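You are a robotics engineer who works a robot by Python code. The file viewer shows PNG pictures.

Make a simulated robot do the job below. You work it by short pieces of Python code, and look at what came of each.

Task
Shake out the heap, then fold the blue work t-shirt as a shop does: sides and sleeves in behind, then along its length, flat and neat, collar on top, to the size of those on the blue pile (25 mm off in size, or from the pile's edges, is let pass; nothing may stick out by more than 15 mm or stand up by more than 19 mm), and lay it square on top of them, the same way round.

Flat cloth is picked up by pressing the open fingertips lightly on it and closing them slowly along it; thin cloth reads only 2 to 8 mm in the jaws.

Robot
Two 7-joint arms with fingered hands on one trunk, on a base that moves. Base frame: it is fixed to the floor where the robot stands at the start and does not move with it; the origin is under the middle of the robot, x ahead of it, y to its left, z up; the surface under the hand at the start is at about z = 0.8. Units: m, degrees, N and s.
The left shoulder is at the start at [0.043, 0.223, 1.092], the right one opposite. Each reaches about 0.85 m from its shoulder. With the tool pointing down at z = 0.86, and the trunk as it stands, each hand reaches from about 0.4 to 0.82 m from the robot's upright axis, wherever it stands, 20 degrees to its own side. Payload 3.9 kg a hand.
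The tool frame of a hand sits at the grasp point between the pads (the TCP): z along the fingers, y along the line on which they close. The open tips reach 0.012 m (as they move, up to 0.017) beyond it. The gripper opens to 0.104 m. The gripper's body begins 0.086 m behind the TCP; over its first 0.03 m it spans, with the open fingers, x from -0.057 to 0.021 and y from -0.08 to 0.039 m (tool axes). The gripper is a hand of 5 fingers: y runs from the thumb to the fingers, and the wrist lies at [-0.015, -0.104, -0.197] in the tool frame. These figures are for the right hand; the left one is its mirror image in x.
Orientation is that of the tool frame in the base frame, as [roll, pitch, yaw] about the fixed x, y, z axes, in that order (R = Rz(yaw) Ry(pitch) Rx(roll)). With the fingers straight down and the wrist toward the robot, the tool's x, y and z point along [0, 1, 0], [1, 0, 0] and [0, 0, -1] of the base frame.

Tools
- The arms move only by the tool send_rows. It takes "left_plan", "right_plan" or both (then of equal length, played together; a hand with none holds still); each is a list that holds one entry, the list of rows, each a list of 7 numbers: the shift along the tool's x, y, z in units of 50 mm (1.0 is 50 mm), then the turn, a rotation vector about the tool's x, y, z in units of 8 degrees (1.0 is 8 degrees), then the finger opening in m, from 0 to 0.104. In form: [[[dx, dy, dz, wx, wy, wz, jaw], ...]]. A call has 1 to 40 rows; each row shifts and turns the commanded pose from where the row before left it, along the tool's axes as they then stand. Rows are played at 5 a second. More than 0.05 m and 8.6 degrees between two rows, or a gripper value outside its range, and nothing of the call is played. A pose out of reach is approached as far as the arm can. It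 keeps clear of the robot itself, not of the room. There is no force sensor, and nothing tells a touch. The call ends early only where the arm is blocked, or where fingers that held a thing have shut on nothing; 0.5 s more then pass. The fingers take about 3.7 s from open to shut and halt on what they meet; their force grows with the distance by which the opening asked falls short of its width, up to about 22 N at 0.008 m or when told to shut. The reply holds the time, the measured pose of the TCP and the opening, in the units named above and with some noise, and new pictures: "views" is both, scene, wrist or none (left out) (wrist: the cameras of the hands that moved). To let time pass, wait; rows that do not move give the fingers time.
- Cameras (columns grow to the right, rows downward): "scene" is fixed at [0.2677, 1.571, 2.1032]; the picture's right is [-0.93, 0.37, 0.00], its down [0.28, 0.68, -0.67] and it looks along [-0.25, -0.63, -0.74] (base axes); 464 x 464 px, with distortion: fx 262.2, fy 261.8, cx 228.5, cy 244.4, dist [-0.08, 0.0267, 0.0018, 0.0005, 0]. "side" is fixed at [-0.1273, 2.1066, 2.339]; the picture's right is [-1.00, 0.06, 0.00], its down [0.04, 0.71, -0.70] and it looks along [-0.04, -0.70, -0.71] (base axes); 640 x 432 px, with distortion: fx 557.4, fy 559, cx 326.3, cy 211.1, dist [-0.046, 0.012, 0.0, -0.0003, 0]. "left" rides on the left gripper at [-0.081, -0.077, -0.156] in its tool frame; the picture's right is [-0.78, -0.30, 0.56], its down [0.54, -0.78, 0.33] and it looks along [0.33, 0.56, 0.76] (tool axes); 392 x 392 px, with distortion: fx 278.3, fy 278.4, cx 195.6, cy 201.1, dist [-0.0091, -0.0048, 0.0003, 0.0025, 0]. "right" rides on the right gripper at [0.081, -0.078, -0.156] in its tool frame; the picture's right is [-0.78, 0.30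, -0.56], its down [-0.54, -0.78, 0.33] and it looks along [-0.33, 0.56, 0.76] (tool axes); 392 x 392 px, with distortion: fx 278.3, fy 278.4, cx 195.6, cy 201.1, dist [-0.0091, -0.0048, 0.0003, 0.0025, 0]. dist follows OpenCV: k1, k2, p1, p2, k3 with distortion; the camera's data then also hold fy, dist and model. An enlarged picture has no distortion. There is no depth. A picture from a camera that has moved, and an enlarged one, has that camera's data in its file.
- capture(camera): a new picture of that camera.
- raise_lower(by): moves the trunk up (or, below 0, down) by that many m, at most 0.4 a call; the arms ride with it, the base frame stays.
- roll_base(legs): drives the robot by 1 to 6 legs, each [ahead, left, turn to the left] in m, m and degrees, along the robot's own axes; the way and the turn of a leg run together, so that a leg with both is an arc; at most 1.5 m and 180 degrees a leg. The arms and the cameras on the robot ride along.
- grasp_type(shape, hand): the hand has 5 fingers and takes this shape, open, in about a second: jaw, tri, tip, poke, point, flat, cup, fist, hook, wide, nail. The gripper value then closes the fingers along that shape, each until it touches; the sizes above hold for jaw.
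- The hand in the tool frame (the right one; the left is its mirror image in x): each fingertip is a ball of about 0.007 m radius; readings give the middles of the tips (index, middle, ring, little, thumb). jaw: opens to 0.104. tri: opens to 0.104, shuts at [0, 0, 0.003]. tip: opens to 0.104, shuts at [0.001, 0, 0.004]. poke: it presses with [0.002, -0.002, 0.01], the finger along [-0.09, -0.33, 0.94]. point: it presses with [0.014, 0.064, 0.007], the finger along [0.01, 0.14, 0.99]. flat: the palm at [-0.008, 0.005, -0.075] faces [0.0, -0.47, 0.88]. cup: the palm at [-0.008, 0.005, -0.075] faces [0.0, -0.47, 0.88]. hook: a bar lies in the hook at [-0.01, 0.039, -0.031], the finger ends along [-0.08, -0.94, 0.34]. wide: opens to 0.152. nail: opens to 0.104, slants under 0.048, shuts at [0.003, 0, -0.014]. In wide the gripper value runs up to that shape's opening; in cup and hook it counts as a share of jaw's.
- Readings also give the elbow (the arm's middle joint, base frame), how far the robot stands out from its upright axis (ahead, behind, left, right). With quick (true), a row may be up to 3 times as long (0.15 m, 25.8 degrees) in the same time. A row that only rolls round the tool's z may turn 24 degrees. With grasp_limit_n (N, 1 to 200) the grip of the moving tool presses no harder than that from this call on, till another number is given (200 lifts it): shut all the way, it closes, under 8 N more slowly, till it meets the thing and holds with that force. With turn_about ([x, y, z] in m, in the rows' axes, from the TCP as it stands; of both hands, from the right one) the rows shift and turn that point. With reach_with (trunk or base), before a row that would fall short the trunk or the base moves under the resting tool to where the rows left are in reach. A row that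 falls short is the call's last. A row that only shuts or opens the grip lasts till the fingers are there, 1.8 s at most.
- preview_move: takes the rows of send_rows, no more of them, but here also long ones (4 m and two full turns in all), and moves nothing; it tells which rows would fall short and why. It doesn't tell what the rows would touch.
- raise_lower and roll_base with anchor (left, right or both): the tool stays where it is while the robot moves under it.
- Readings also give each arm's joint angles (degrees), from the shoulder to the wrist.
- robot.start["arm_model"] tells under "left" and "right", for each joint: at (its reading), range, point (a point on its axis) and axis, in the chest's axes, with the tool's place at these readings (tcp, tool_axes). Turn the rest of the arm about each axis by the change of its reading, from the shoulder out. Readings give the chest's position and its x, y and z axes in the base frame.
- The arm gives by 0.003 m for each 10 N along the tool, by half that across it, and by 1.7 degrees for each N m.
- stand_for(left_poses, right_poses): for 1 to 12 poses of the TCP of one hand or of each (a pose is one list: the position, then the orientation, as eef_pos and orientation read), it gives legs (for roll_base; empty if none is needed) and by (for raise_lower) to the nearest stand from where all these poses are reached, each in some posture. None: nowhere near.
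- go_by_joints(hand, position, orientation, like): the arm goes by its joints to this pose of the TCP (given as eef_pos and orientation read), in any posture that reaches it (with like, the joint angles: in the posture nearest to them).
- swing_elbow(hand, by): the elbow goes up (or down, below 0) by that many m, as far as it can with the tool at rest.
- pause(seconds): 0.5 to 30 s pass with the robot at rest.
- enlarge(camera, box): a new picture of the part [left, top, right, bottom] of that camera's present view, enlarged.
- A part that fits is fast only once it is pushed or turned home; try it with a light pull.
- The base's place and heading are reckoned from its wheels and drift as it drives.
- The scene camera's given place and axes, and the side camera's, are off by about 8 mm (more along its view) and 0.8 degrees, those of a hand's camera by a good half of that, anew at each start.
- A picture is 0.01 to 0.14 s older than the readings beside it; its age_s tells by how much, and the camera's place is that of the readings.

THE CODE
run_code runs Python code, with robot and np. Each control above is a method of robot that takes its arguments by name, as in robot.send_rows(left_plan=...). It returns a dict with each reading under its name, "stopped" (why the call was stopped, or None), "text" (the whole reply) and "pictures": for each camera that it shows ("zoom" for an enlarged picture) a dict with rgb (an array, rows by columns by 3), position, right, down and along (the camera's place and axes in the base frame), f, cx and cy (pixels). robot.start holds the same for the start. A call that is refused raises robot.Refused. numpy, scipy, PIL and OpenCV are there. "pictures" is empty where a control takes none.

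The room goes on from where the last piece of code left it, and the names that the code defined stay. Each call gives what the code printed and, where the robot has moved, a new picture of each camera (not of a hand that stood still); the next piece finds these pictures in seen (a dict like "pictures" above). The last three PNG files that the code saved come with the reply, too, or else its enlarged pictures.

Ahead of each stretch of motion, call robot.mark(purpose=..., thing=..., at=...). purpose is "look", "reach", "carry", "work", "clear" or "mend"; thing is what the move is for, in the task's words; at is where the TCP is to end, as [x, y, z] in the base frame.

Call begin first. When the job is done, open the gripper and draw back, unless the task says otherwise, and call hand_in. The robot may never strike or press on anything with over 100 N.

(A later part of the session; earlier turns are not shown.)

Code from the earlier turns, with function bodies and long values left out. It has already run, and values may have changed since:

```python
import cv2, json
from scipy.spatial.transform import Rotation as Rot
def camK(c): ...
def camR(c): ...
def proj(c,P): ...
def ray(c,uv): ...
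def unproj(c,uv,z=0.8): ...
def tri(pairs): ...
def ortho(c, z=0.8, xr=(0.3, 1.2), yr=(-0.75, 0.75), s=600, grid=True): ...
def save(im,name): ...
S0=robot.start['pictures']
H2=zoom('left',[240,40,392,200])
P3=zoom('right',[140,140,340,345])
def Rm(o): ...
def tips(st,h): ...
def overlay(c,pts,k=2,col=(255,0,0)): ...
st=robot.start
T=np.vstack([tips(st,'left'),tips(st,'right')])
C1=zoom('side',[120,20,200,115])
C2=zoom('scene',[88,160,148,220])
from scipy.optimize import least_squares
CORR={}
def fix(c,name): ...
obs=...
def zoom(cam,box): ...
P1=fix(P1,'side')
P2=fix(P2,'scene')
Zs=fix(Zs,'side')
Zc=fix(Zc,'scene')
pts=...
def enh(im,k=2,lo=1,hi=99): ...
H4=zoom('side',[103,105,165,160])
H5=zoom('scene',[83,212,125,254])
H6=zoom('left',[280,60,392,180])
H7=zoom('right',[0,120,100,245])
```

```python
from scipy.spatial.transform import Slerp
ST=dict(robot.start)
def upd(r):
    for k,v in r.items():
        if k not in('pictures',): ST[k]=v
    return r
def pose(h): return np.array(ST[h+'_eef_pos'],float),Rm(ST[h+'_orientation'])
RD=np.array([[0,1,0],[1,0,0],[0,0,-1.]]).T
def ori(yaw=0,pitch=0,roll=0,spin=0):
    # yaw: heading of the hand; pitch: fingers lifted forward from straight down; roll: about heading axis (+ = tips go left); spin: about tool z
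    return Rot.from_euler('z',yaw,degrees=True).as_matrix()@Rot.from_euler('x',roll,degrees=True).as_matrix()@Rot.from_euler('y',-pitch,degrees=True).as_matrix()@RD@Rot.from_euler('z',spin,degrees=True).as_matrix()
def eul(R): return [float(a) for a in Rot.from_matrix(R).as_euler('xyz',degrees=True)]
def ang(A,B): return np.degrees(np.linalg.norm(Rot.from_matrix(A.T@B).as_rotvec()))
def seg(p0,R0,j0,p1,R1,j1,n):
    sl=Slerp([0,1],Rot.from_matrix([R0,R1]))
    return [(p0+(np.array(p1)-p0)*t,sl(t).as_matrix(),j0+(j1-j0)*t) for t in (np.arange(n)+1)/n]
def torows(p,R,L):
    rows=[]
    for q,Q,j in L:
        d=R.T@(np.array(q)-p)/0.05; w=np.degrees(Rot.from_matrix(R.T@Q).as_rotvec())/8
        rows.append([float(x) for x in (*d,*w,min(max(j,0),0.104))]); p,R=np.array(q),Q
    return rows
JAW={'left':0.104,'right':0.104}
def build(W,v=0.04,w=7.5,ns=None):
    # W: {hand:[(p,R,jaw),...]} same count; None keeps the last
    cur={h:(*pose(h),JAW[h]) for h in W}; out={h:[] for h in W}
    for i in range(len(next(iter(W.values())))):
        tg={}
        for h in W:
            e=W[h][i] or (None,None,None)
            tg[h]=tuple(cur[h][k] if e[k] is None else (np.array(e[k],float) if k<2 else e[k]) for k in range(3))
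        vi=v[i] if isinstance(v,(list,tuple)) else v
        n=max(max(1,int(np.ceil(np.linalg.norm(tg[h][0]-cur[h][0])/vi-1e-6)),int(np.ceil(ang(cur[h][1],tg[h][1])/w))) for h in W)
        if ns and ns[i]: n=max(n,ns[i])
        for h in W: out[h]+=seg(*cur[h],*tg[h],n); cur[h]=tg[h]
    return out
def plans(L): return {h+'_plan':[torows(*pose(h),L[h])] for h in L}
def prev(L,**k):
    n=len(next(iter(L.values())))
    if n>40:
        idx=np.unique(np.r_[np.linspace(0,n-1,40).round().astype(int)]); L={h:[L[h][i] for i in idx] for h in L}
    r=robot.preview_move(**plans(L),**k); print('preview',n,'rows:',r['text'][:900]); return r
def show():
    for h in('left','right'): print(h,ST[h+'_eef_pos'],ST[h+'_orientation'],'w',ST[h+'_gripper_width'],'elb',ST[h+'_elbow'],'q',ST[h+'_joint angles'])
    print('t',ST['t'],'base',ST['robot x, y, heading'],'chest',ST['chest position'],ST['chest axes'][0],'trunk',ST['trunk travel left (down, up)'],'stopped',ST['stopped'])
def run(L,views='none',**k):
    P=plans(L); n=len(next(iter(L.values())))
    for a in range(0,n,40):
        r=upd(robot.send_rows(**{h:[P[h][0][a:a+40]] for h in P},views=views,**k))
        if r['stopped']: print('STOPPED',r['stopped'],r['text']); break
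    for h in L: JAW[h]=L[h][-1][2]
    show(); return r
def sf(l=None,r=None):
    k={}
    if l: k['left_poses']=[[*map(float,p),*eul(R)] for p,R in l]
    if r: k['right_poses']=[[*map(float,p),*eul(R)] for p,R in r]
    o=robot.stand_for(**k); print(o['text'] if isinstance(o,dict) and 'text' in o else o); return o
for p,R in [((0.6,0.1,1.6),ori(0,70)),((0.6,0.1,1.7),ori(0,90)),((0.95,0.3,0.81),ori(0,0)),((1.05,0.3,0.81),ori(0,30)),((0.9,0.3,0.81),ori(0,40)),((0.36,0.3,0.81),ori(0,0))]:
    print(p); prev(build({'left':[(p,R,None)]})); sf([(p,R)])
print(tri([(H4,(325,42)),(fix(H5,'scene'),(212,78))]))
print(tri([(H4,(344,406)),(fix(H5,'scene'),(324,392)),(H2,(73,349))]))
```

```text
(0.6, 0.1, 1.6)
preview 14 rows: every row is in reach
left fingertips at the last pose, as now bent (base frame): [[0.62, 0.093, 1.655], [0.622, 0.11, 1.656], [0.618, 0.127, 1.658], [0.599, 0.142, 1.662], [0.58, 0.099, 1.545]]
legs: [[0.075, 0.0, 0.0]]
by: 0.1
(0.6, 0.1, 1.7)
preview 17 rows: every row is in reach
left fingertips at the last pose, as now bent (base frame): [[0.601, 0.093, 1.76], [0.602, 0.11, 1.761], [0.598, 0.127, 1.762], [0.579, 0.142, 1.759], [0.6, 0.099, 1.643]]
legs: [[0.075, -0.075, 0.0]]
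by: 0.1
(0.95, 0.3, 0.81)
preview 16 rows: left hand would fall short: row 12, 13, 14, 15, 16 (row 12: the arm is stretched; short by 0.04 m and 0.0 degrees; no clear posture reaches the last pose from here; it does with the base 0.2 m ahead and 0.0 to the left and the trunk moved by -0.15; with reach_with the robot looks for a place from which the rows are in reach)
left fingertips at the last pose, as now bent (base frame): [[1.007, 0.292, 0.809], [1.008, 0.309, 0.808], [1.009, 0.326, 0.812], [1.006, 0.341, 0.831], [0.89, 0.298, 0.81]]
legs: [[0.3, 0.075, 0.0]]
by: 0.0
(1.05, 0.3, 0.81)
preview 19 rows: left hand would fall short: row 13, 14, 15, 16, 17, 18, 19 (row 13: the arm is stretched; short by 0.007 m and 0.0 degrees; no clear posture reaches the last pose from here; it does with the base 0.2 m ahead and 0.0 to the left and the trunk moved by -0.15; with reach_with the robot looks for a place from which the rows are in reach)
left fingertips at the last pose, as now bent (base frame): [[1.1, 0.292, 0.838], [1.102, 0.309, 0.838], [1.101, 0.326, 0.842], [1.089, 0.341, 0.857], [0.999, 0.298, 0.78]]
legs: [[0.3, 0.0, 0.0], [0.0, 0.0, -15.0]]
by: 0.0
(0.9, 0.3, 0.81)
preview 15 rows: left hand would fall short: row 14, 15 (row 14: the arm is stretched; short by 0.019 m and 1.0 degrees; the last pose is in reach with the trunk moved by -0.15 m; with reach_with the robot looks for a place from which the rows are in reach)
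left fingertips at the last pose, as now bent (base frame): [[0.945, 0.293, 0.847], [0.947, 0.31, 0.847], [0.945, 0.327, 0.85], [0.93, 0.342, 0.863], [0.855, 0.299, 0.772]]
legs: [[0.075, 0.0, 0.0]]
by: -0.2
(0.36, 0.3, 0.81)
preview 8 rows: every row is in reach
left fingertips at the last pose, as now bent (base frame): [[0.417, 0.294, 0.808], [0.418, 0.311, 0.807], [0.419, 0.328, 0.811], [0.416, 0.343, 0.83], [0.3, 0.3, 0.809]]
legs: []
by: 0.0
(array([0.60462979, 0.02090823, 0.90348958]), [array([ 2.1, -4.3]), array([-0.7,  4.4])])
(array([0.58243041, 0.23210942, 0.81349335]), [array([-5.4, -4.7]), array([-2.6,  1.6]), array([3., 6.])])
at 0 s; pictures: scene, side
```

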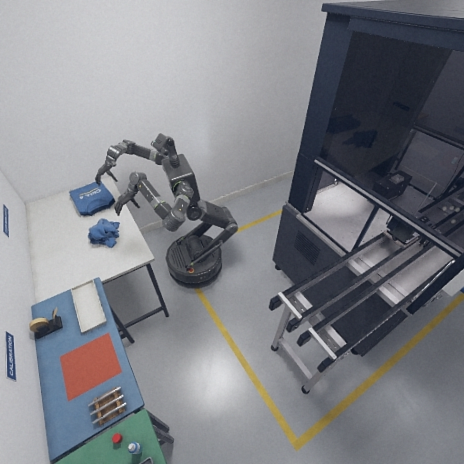

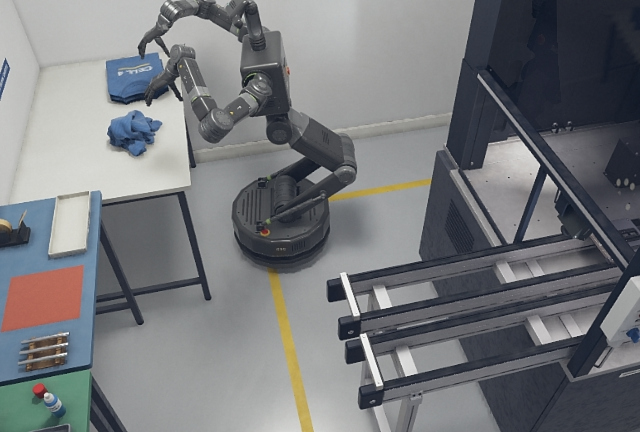

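```python
robot.mark(purpose='reach',thing='blue work t-shirt (corner sticking out of the heap)',at=[0.588,0.205,0.815])
L=build({'left':[((0.585,0.208,0.885),ori(0),0.104)]})
prev(L); r=run(L,views='wrist')
A1=r['pictures']['left']
save(overlay(A1,[[0.582,0.232,0.8135],[0.588,0.205,0.8]],k=2),'a.png')
```

```text
preview 8 rows: every row is in reach
left fingertips at the last pose, as now bent (base frame): [[0.642, 0.201, 0.884], [0.643, 0.218, 0.883], [0.644, 0.235, 0.887], [0.641, 0.25, 0.906], [0.525, 0.208, 0.884]]
left [0.584, 0.2075, 0.8864] [-179.8, 0.1, 90.0] w 0.1037 elb [0.279, 0.451, 1.093] q [96.9, 47.5, -91.5, 100.3, 58.8, -67.5, 59.5]
right [0.4994, -0.1301, 1.0782] [-179.9, 0.0, 90.0] w 0.1037 elb [0.301, -0.412, 1.166] q [111.3, 38.5, -73.3, 108.0, -105.8, 97.5, -114.1]
t 2.9 base [0.0011, -0.0002, -0.2] chest [0.0056, 0.0004, 1.0961] [0.9931, 0.0, -0.1173] trunk [-0.212, 0.179] stopped None
at 3 s; pictures: scene, left, side, a.png
```

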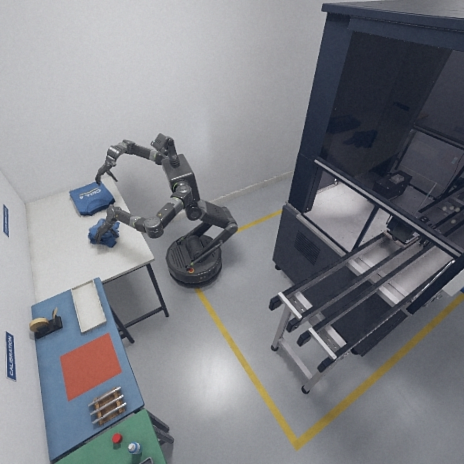

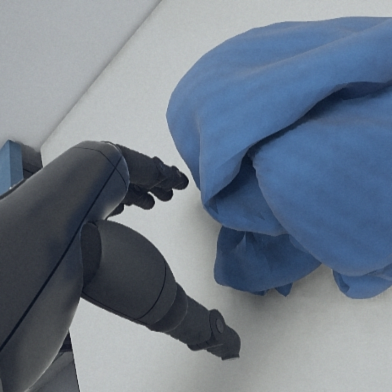

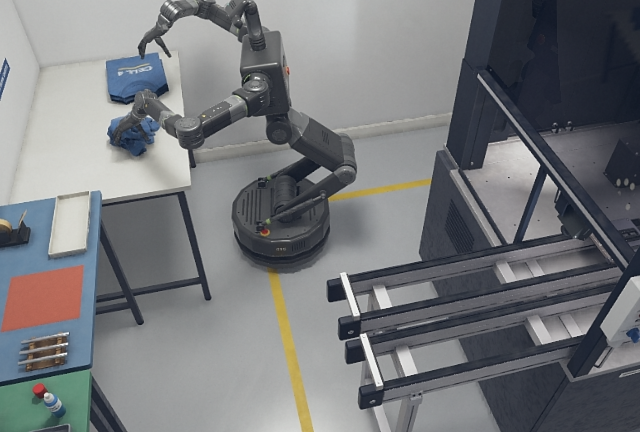

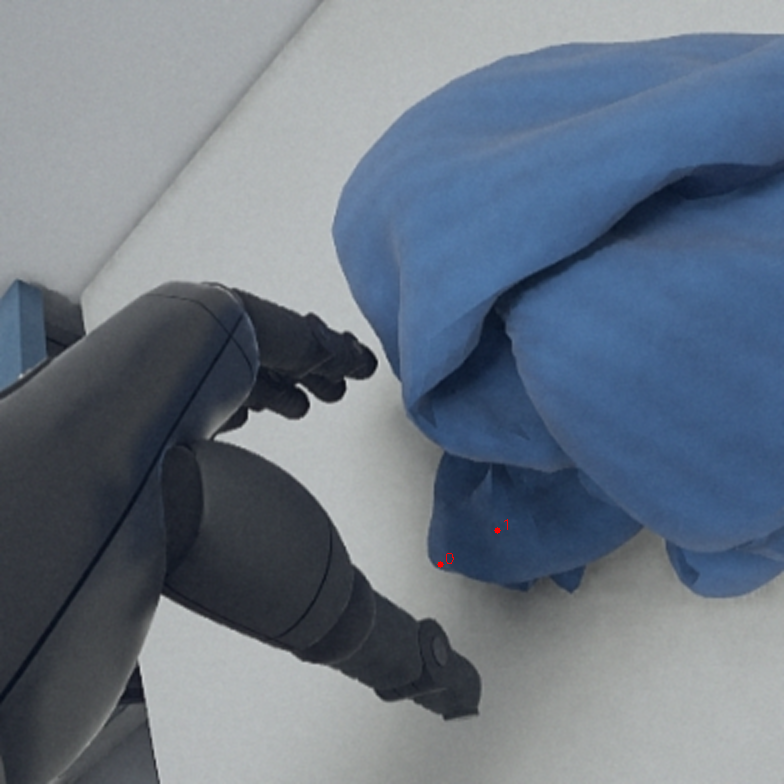

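```python
H8=zoom('left',[200,215,330,310])
print(tri([(A1,(287.5,295.5)),(H2,(160,356))]))
print(tri([(A1,(263,295)),(H2,(131,357))]))
print(tri([(A1,(217,281)),(H2,(73,349))]))
print(tri([(A1,(245,236)),(H2,(113,270))]))
print(tri([(A1,(41,148)),(S0['left'],(122,130))]))
save(enh(H8['rgb']),'a.png')
```

```text
(array([0.54847987, 0.18337822, 0.80707346]), [array([0.3, 0.1]), array([-0.3, -0.1])])
(array([0.555492  , 0.19956261, 0.81502161]), [array([-0.2, -0.1]), array([0.2, 0. ])])
(array([0.58117662, 0.23008489, 0.82391861]), [array([-0.8, -0.5]), array([1. , 0.4])])
(array([0.58147408, 0.17552741, 0.8774238 ]), [array([-3.1, -1.4]), array([3.2, 1.1])])
(array([1.03076487, 0.52637853, 0.80758349]), [array([-0.2, -0.6]), array([0.1, 0.4])])
at 3 s; pictures: a.png
```

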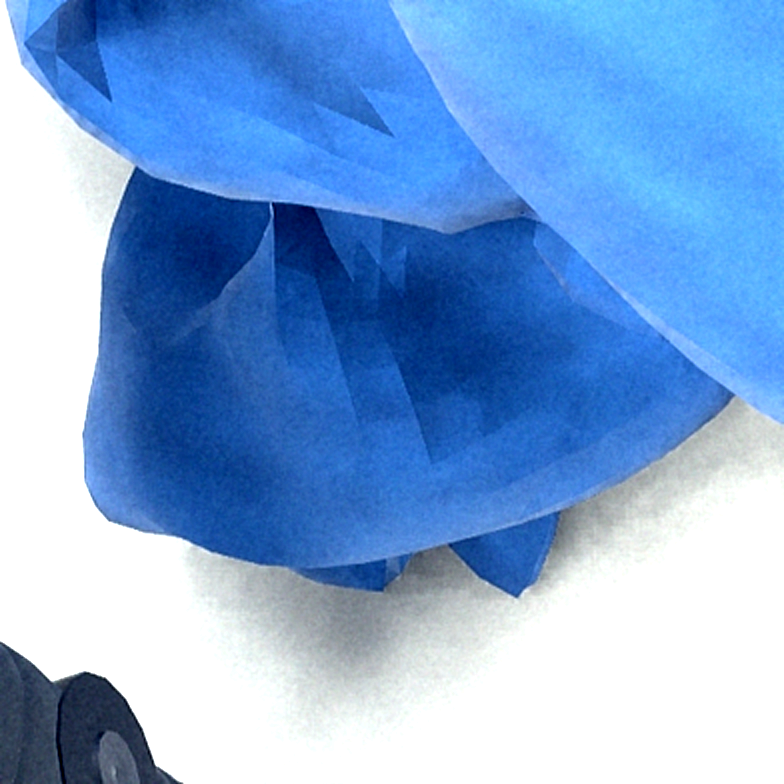

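```python
L=build({'left':[((0.583,0.205,0.83),ori(0),0.1),((0.583,0.205,0.819),ori(0),0.095),(None,None,0.0),(None,None,0.0)]},ns=[3,2,1,3])
r=run(L,views='wrist')
```

```text
left [0.5832, 0.2053, 0.8194] [179.6, -0.2, 90.0] w 0.0176 elb [0.281, 0.447, 1.064] q [90.5, 46.6, -94.9, 99.4, 50.4, -61.7, 64.5]
right [0.4995, -0.1301, 1.0782] [-179.9, 0.0, 90.0] w 0.1037 elb [0.301, -0.412, 1.166] q [111.4, 38.5, -73.3, 108.0, -105.8, 97.5, -114.1]
t 9.3 base [0.0011, -0.0002, -0.2] chest [0.0058, 0.0004, 1.0958] [0.993, 0.0, -0.1178] trunk [-0.212, 0.179] stopped None
at 9 s; pictures: scene, left, side
```

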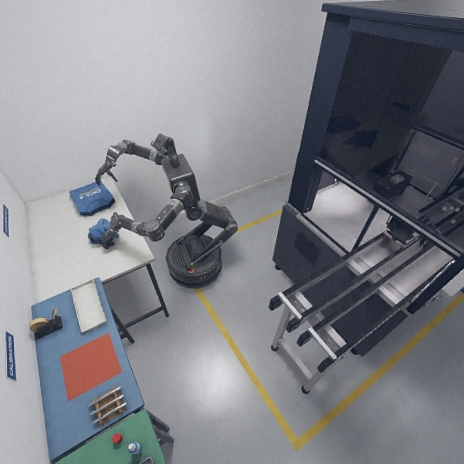

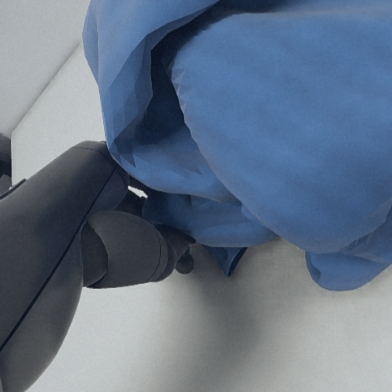

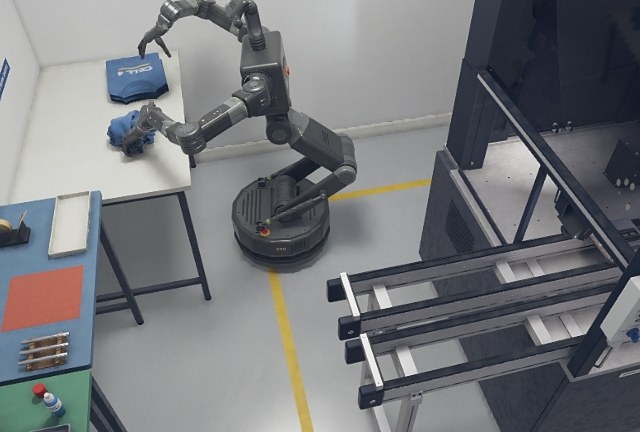

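```python
robot.mark(purpose='work',thing='blue work t-shirt (lift and shake out the heap)',at=[0.6,0.15,1.62])
L=build({'left':[((0.583,0.215,0.93),ori(0,0),0.0),((0.6,0.18,1.25),ori(-5,35),0),((0.6,0.15,1.62),ori(-10,70),0)]},v=[0.025,0.04,0.04])
prev(L); r=run(L,views='wrist')
V1=zoom('side',[20,0,260,200]); V2=zoom('scene',[10,90,190,290])
```

```text
preview 24 rows: every row is in reach
left fingertips at the last pose, as now bent (base frame): [[0.62, 0.142, 1.653], [0.603, 0.162, 1.615], [0.614, 0.177, 1.64], [0.606, 0.194, 1.646], [0.6, 0.146, 1.639]]
left [0.6027, 0.1513, 1.6201] [110.4, 0.2, 80.1] w 0.0176 elb [0.252, 0.294, 1.335] q [144.4, 15.7, -65.0, 40.0, 57.8, -47.2, 22.6]
right [0.4997, -0.1306, 1.078] [-179.8, 0.0, 90.0] w 0.1037 elb [0.301, -0.412, 1.166] q [111.3, 38.5, -73.3, 107.9, -105.8, 97.4, -114.2]
t 14.7 base [0.0011, -0.0002, -0.2] chest [0.0056, -0.0002, 1.0959] [0.9931, 0.0, -0.1175] trunk [-0.212, 0.179] stopped None
at 15 s; pictures: scene, left, side, 039_zoom.png, 040_zoom.png
```

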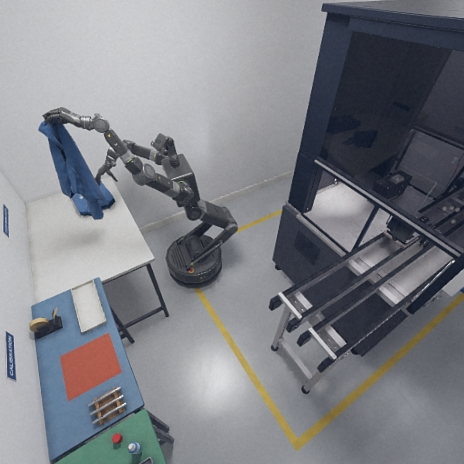

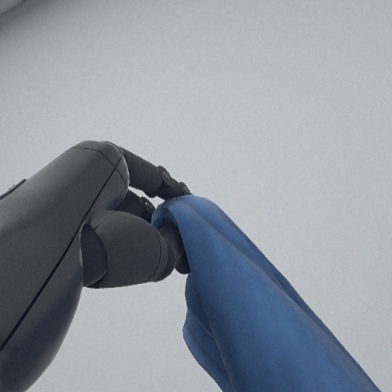

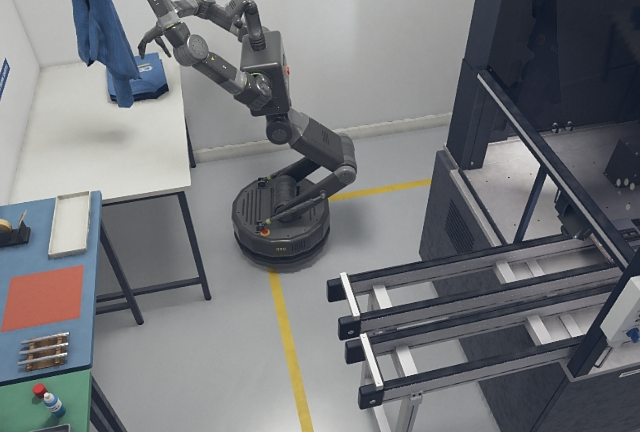

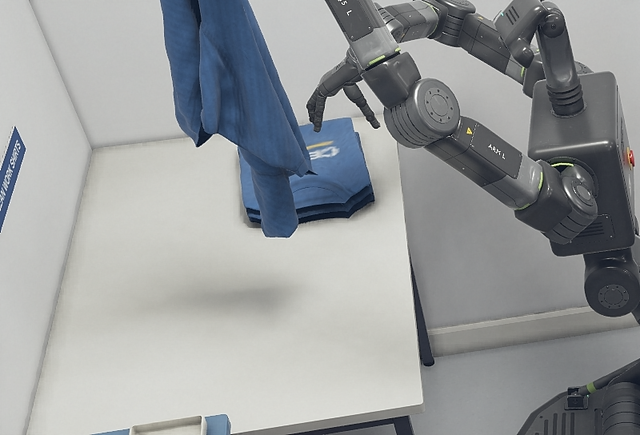

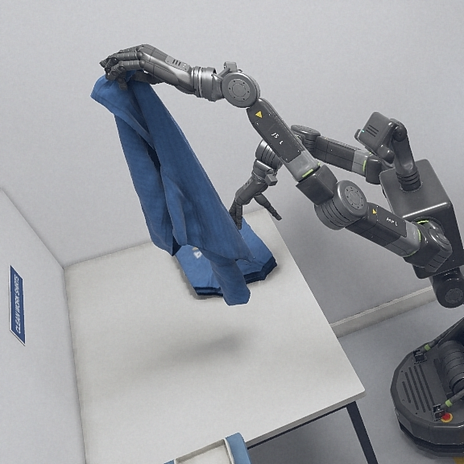

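```python
V3=zoom('scene',[25,100,125,225]); V4=zoom('side',[60,0,160,115]); V5=zoom('scene',[30,102,90,162])
save(enh(V3['rgb']),'a.png'); save(enh(V4['rgb']),'b.png'); save(enh(V5['rgb']),'c.png')
print(tri([(V1,(287,238)),(V2,(240,304))]))
```

```text
(array([0.60797472, 0.08685076, 0.95645906]), [array([0.1, 0.1]), array([-0.,  0.])])
at 17 s; pictures: a.png, b.png, c.png
```

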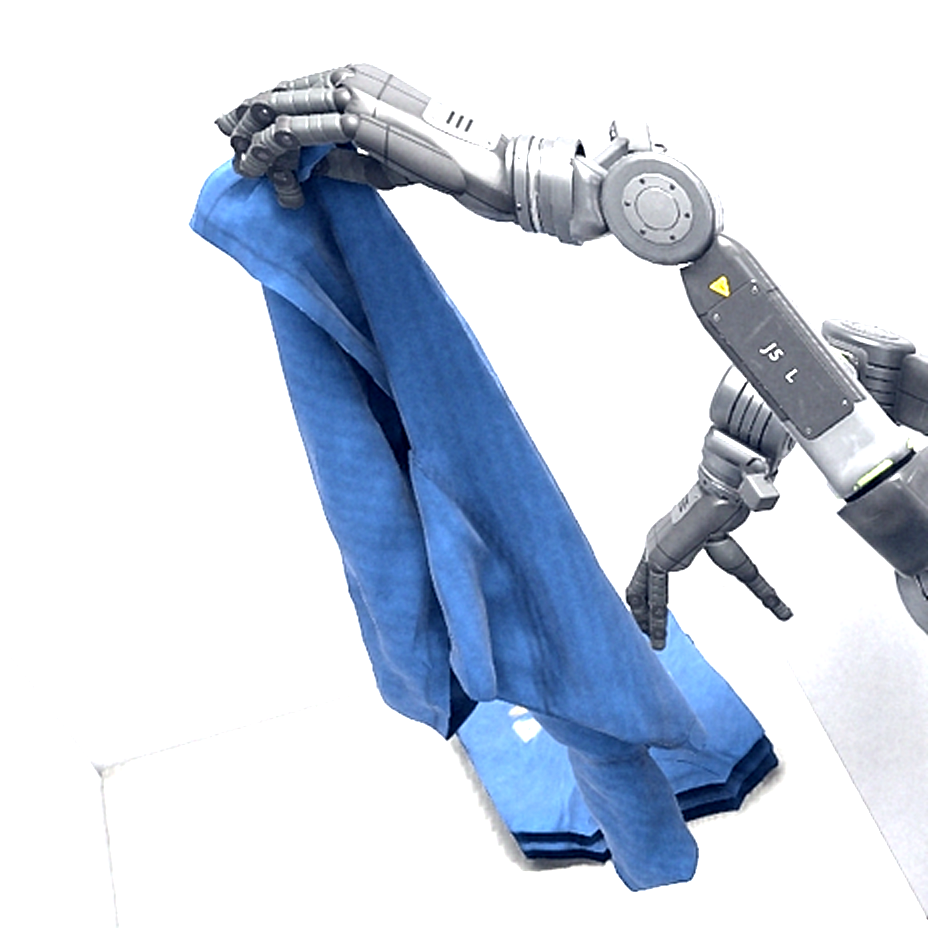

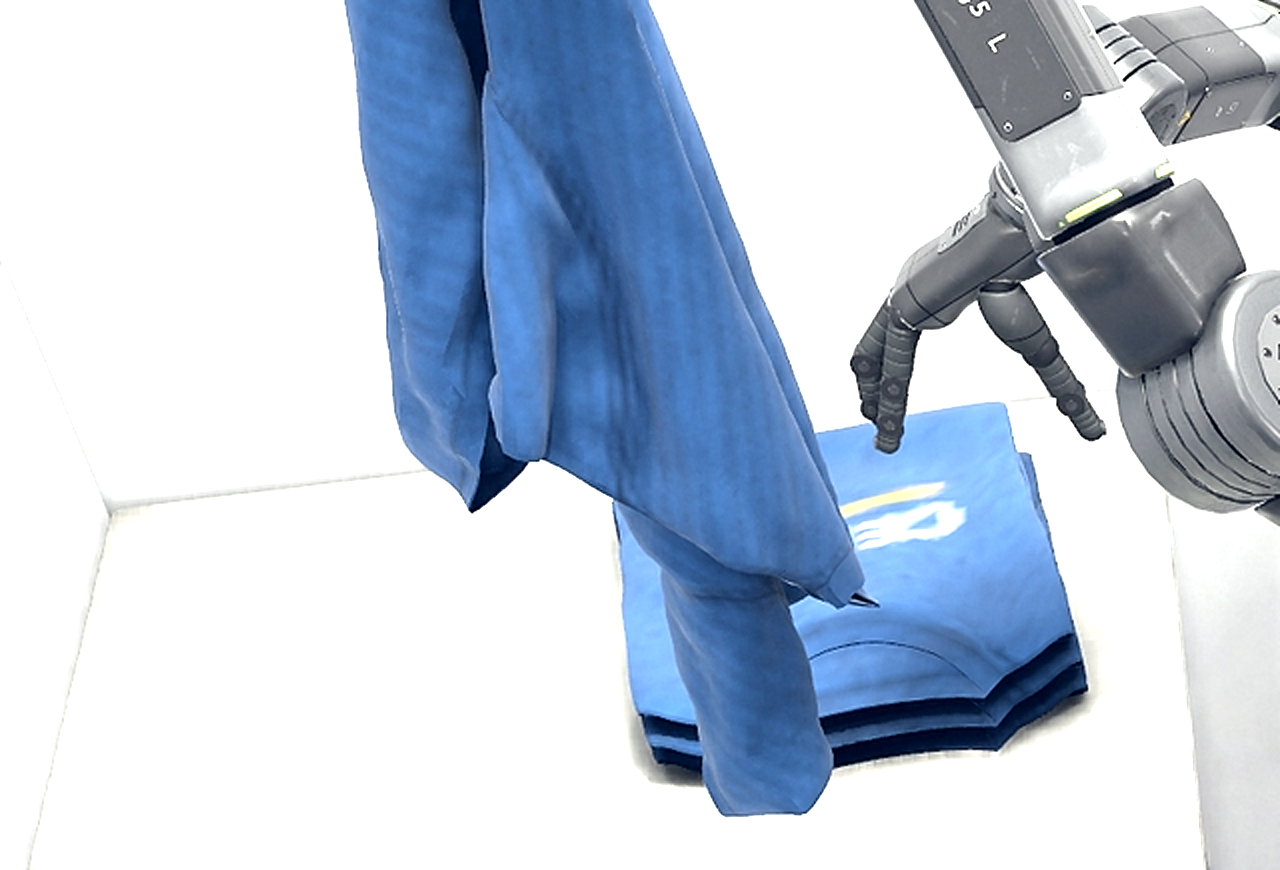

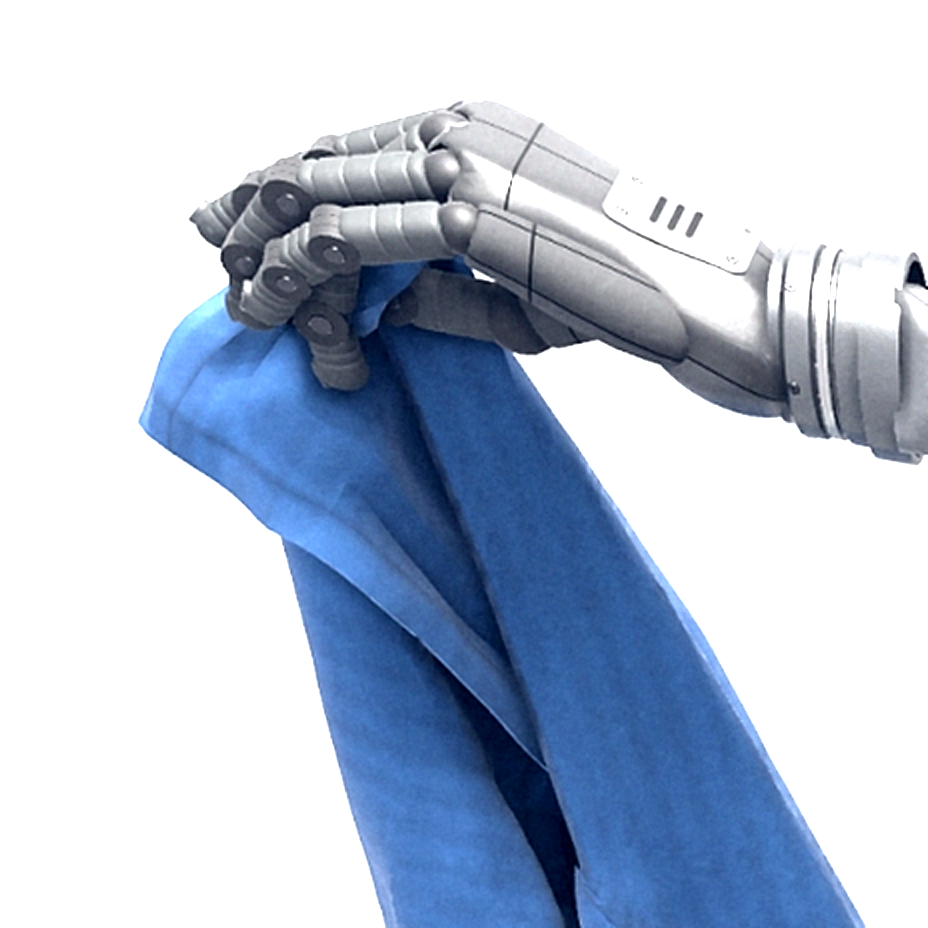

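```python
G=pose('left')[0]
for k,a,b in [('hem2',(447,738),(473,512)),('armpit',(410,452),(487,72)),('sleeve',(485,700),(530,460)),('collar',(700,748),(845,605)),('hemleft',(383,697),(405,445)),('low',(635,890),(725,815)),('low2',(693,880),(805,812))]:
    P,e=tri([(V3,np.array(a)/2),(V4,np.array(b)/2)]); print(k,P.round(3),e,round(np.linalg.norm(P-G),3))
V6=zoom('scene',[55,165,95,205]); V7=zoom('side',[72,28,122,78])
r=robot.capture(camera='right'); R1=r['pictures']['right']
save(enh(V6['rgb']),'a.png'); save(enh(V7['rgb']),'b.png'); save(R1['rgb'],'c.png')
```

```text
hem2 [0.674 0.198 1.226] [array([-0. ,  0.8]), array([ 0.4, -0.9])] 0.403
armpit [0.606 0.18  1.445] [array([-0.4, -0.9]), array([0.4, 1.7])] 0.178
sleeve [0.632 0.212 1.261] [array([-0. ,  0.2]), array([ 0.2, -0.1])] 0.365
collar [0.514 0.163 1.143] [array([-0.,  1.]), array([ 0.5, -1.4])] 0.485
hemleft [0.714 0.154 1.242] [array([0.1, 2.2]), array([ 0.7, -3.1])] 0.394
low [0.616 0.147 1.004] [array([-0.2,  1. ]), array([ 0.8, -1.3])] 0.616
low2 [0.562 0.178 1.024] [array([-0.1,  0.7]), array([ 0.6, -0.9])] 0.598
at 17 s; pictures: a.png, b.png, c.png
```

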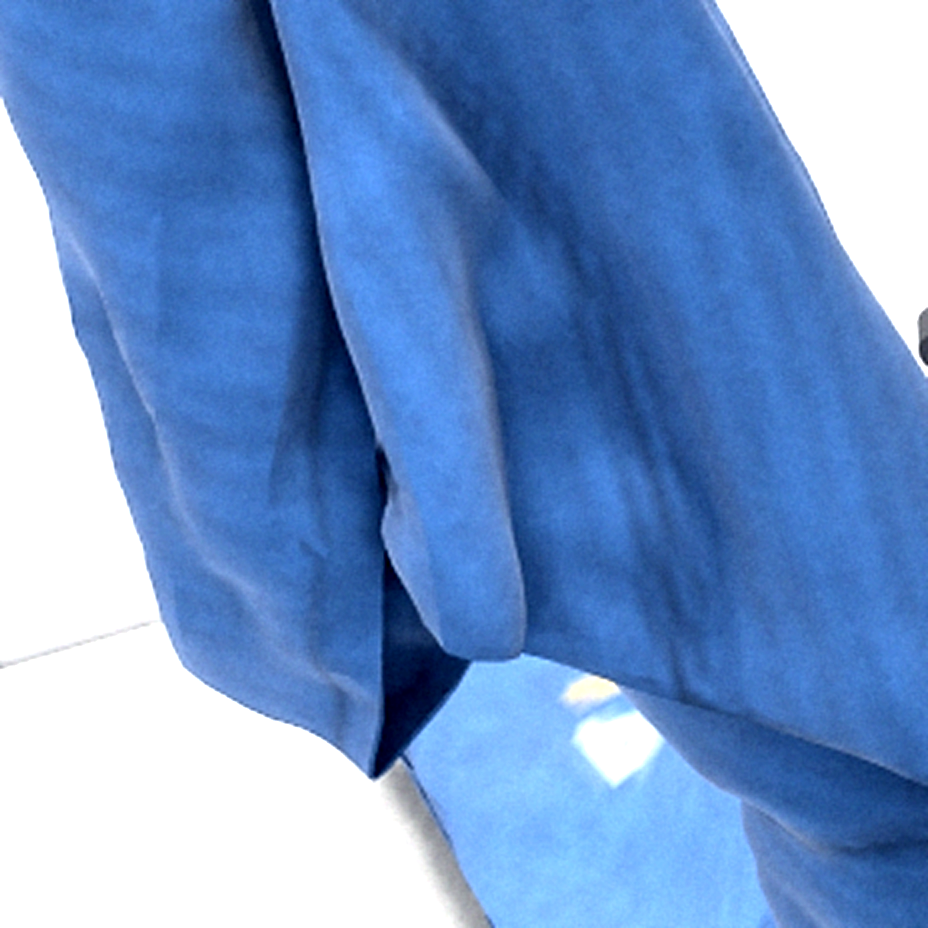

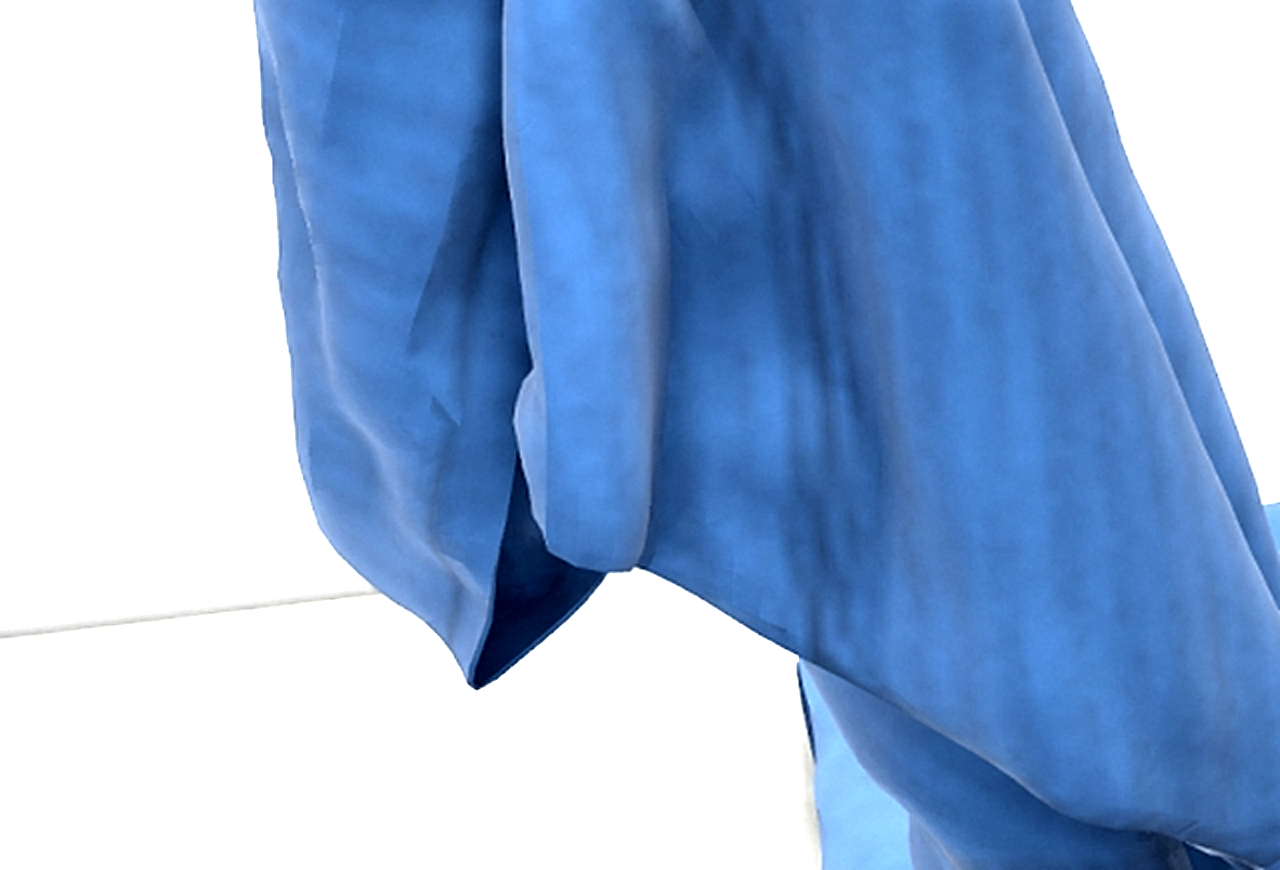

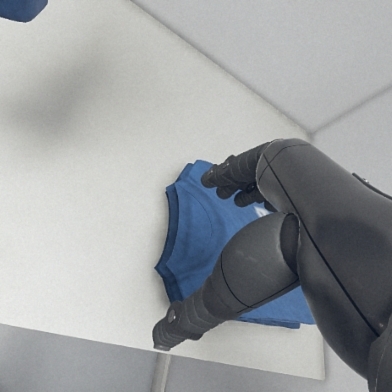

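```python
A2=robot.capture(camera='left')['pictures']['left']
H9=zoom('left',[120,170,330,390])
p,R=pose('left')
d=ray(V5,[(70,212.5)])[0]; ts=np.arange(1.40,1.62,0.02); PP=V5['position']+ts[:,None]*d
print(np.c_[ts,PP,(PP-p)@R].round(3))
save(overlay(A2,PP,2),'a.png'); save(enh(H9['rgb']),'b.png')
T=tips(ST,'left'); save(overlay(V5,T),'c.png'); print(ST['left_fingertips'])
```

```text
[[ 1.4    0.631  0.287  1.646  0.138  0.026 -0.005]
 [ 1.42   0.636  0.269  1.639  0.121  0.023  0.005]
 [ 1.44   0.641  0.251  1.633  0.104  0.019  0.015]
 [ 1.46   0.646  0.232  1.626  0.087  0.016  0.025]
 [ 1.48   0.651  0.214  1.62   0.07   0.013  0.035]
 [ 1.5    0.656  0.196  1.613  0.053  0.01   0.044]
 [ 1.52   0.661  0.178  1.607  0.036  0.006  0.054]
 [ 1.54   0.666  0.159  1.6    0.019  0.003  0.064]
 [ 1.56   0.671  0.141  1.594  0.002 -0.     0.074]
 [ 1.58   0.676  0.123  1.588 -0.015 -0.004  0.084]
 [ 1.6    0.681  0.105  1.581 -0.032 -0.007  0.094]
 [ 1.62   0.687  0.086  1.575 -0.049 -0.01   0.104]]
[[-0.0063, 0.0383, 0.0071], [0.0108, -0.0056, 0.0002], [0.0273, 0.0215, 0.0], [0.0429, 0.0241, -0.0113], [-0.006, 0.0176, -0.0077]]
at 17 s; pictures: a.png, b.png, c.png
```

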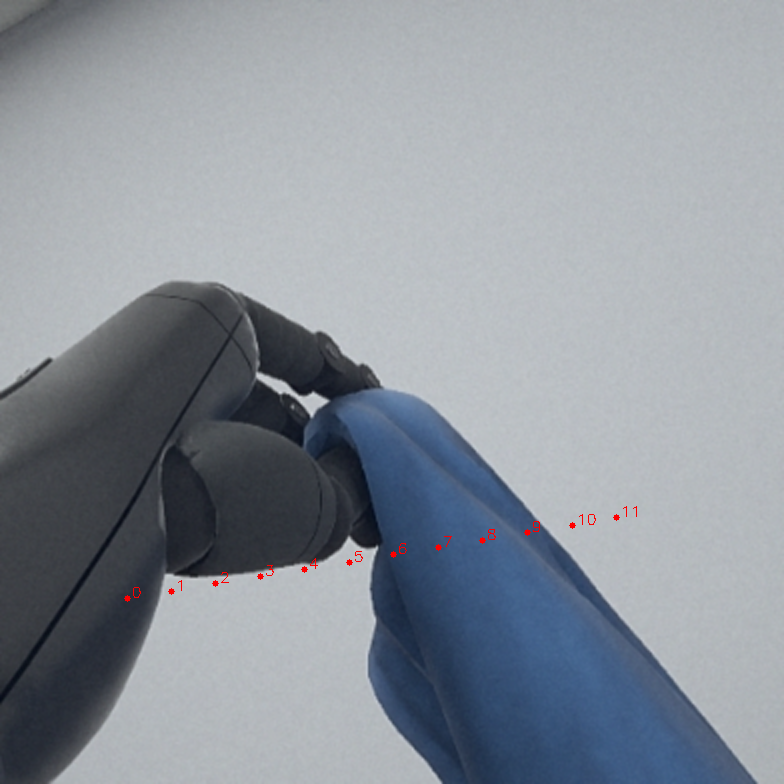

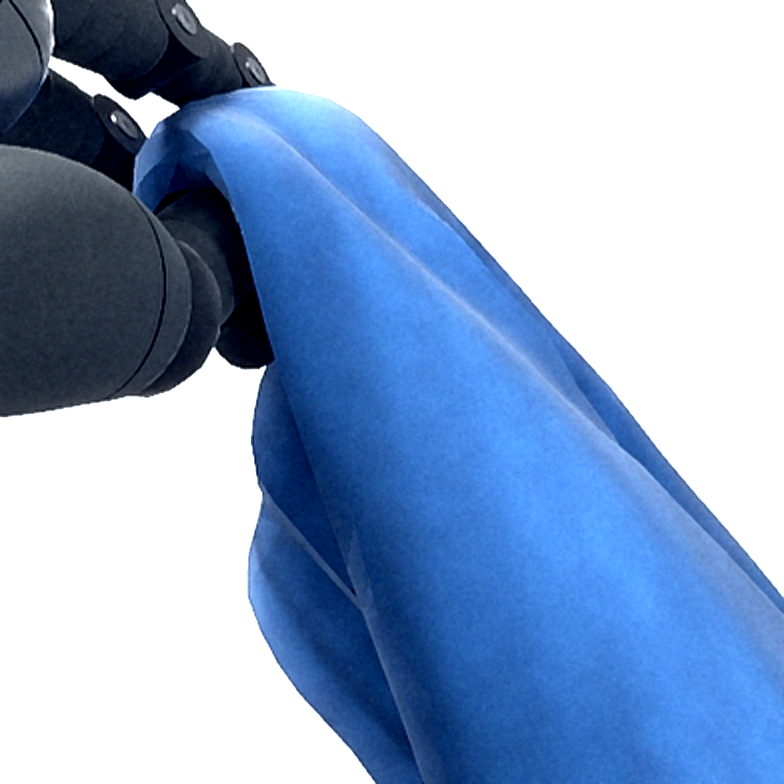

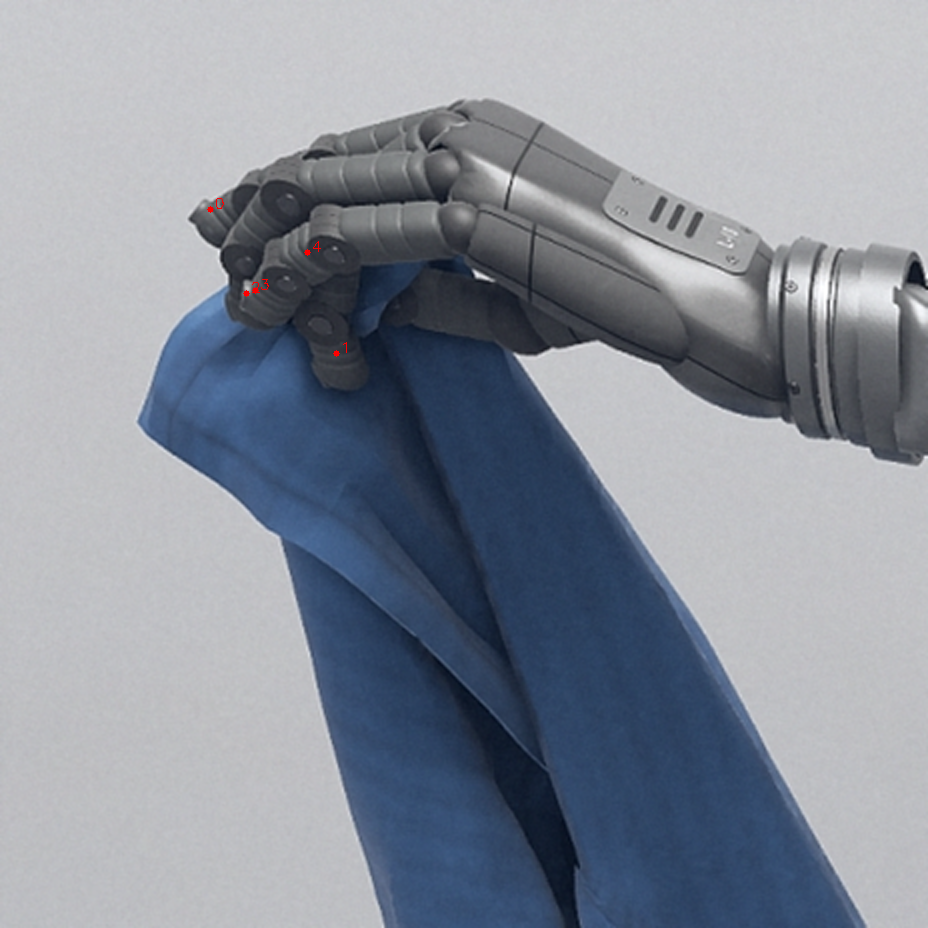

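```python
V8=zoom('side',[112,45,152,92]); V9=zoom('scene',[82,168,117,203]); V10=zoom('side',[100,0,150,70])
save(enh(V8['rgb']),'a.png'); save(enh(V9['rgb']),'b.png'); save(enh(V10['rgb']),'c.png')
```

```text
at 17 s; pictures: a.png, b.png, c.png
```

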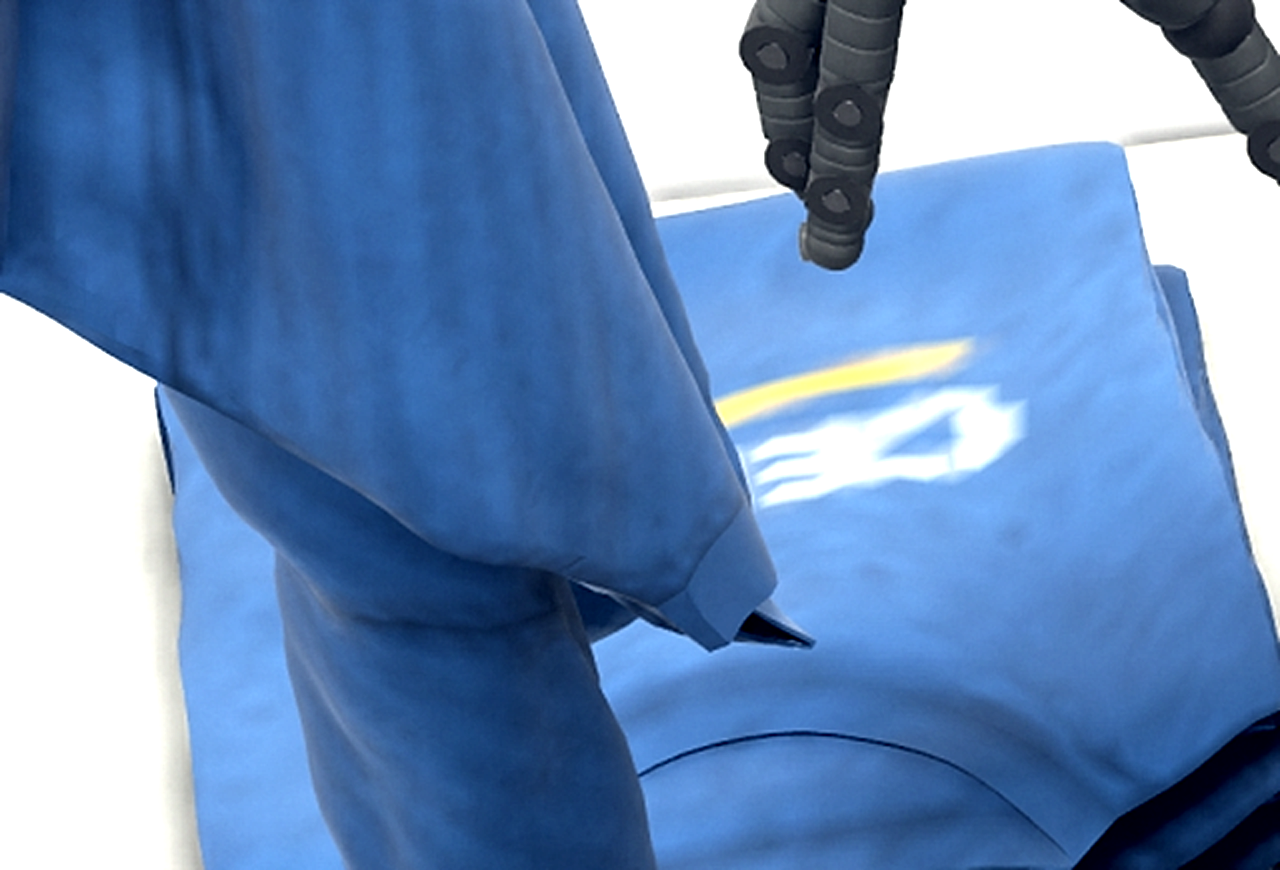

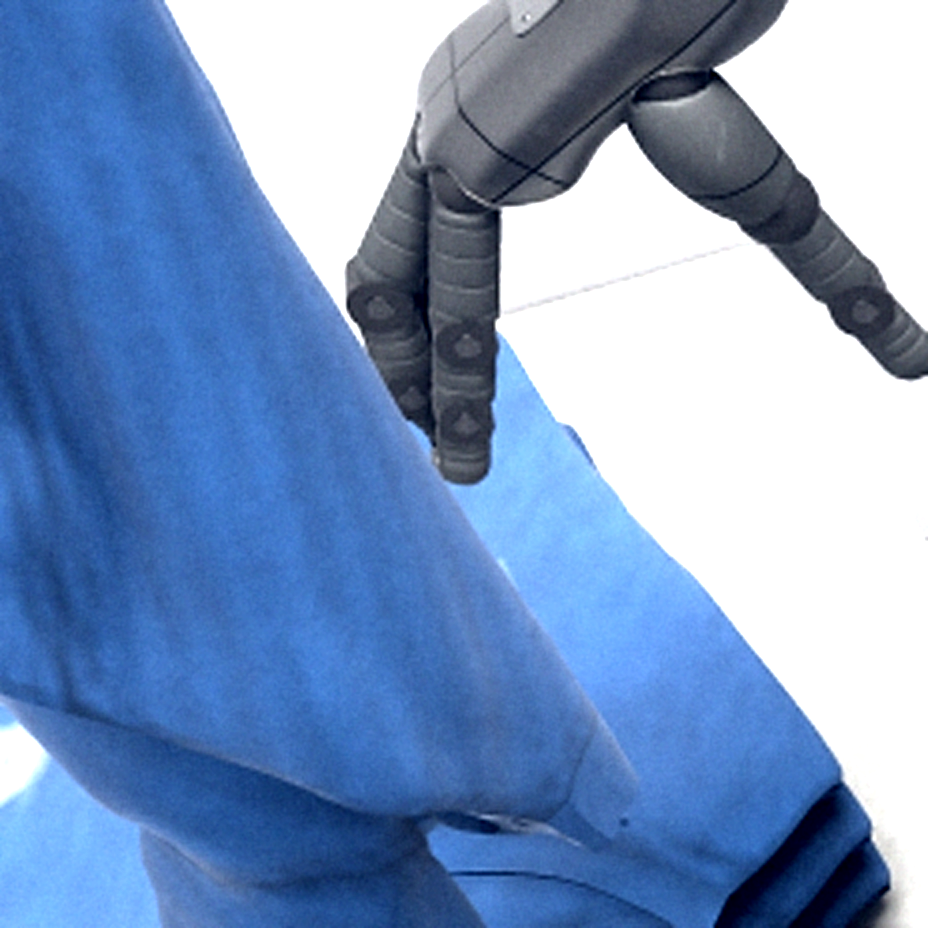

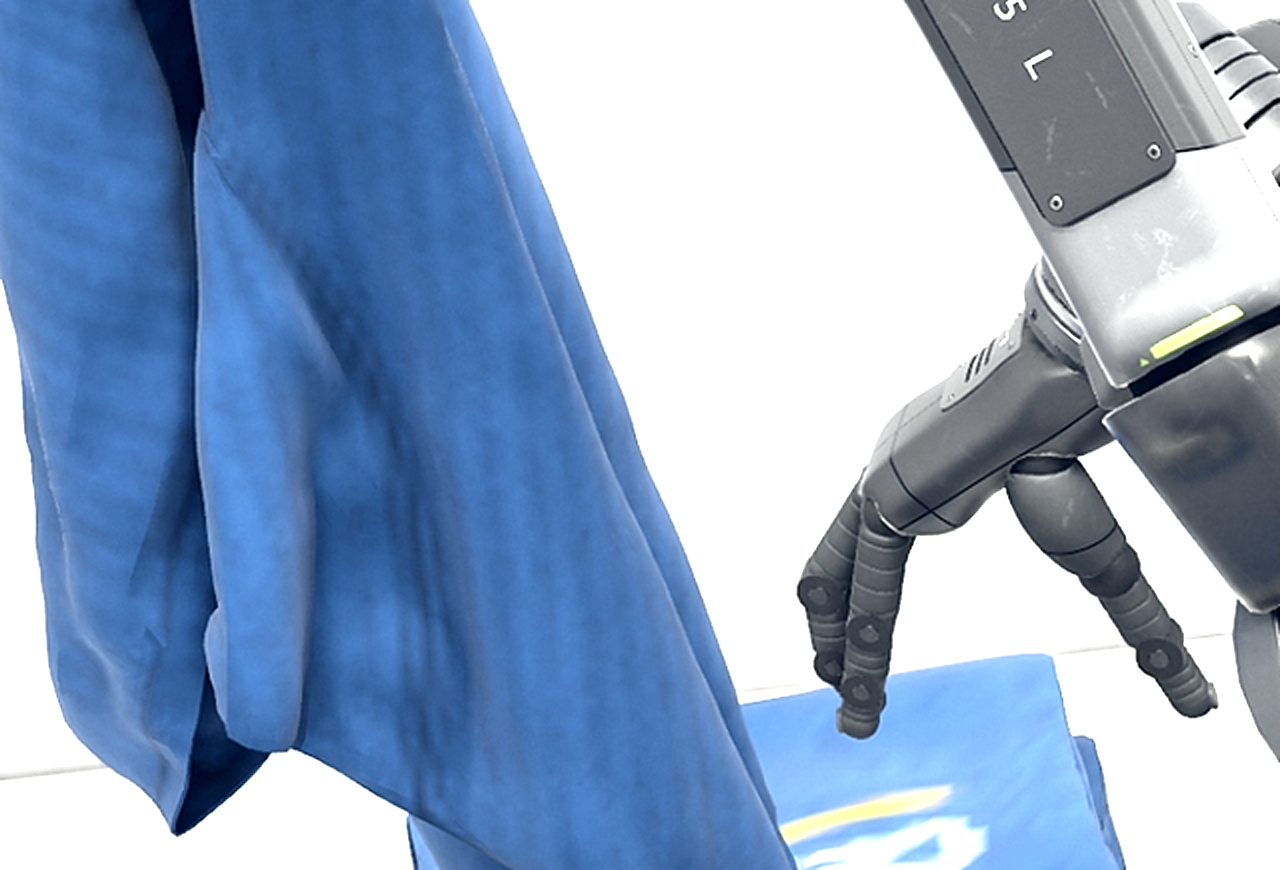

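```python
robot.mark(purpose='reach',thing='blue work t-shirt (hem corner)',at=[0.6,-0.1,1.28])
L=build({'right':[((0.59,-0.11,1.27),ori(70,42),0.085)]})
prev(L); r=run(L,views='wrist')
R2=r['pictures']['right']; save(enh(R2['rgb']),'a.png')
```

```text
preview 11 rows: right hand would fall short: row 8, 9, 10, 11 (row 8: joint 7 at its end (1 is at the shoulder); short by 0.013 m and 5.0 degrees; another posture of the arm reaches the last pose; with reach_with the robot looks for a place from which the rows are in reach)
right fingertips at the last pose, as now bent (base frame): [[0.598, -0.066, 1.308], [0.614, -0.07, 1.308], [0.629, -0.078, 1.311], [0.638, -0.097, 1.324], [0.574, -0.15, 1.231]]
left [0.6027, 0.1508, 1.6202] [110.2, 0.2, 80.0] w 0.0176 elb [0.253, 0.296, 1.334] q [144.1, 16.0, -65.1, 40.7, 57.6, -47.1, 23.1]
right [0.5577, -0.1172, 1.2073] [151.5, -5.9, 136.8] w 0.0906 elb [0.297, -0.429, 1.121] q [100.0, 41.6, -48.7, 90.6, -88.0, 67.9, -172.0]
t 19.6 base [0.0011, -0.0002, -0.2] chest [0.0054, -0.0005, 1.0966] [0.9932, 0.0001, -0.1166] trunk [-0.212, 0.179] stopped None
at 20 s; pictures: scene, right, side, a.png
```

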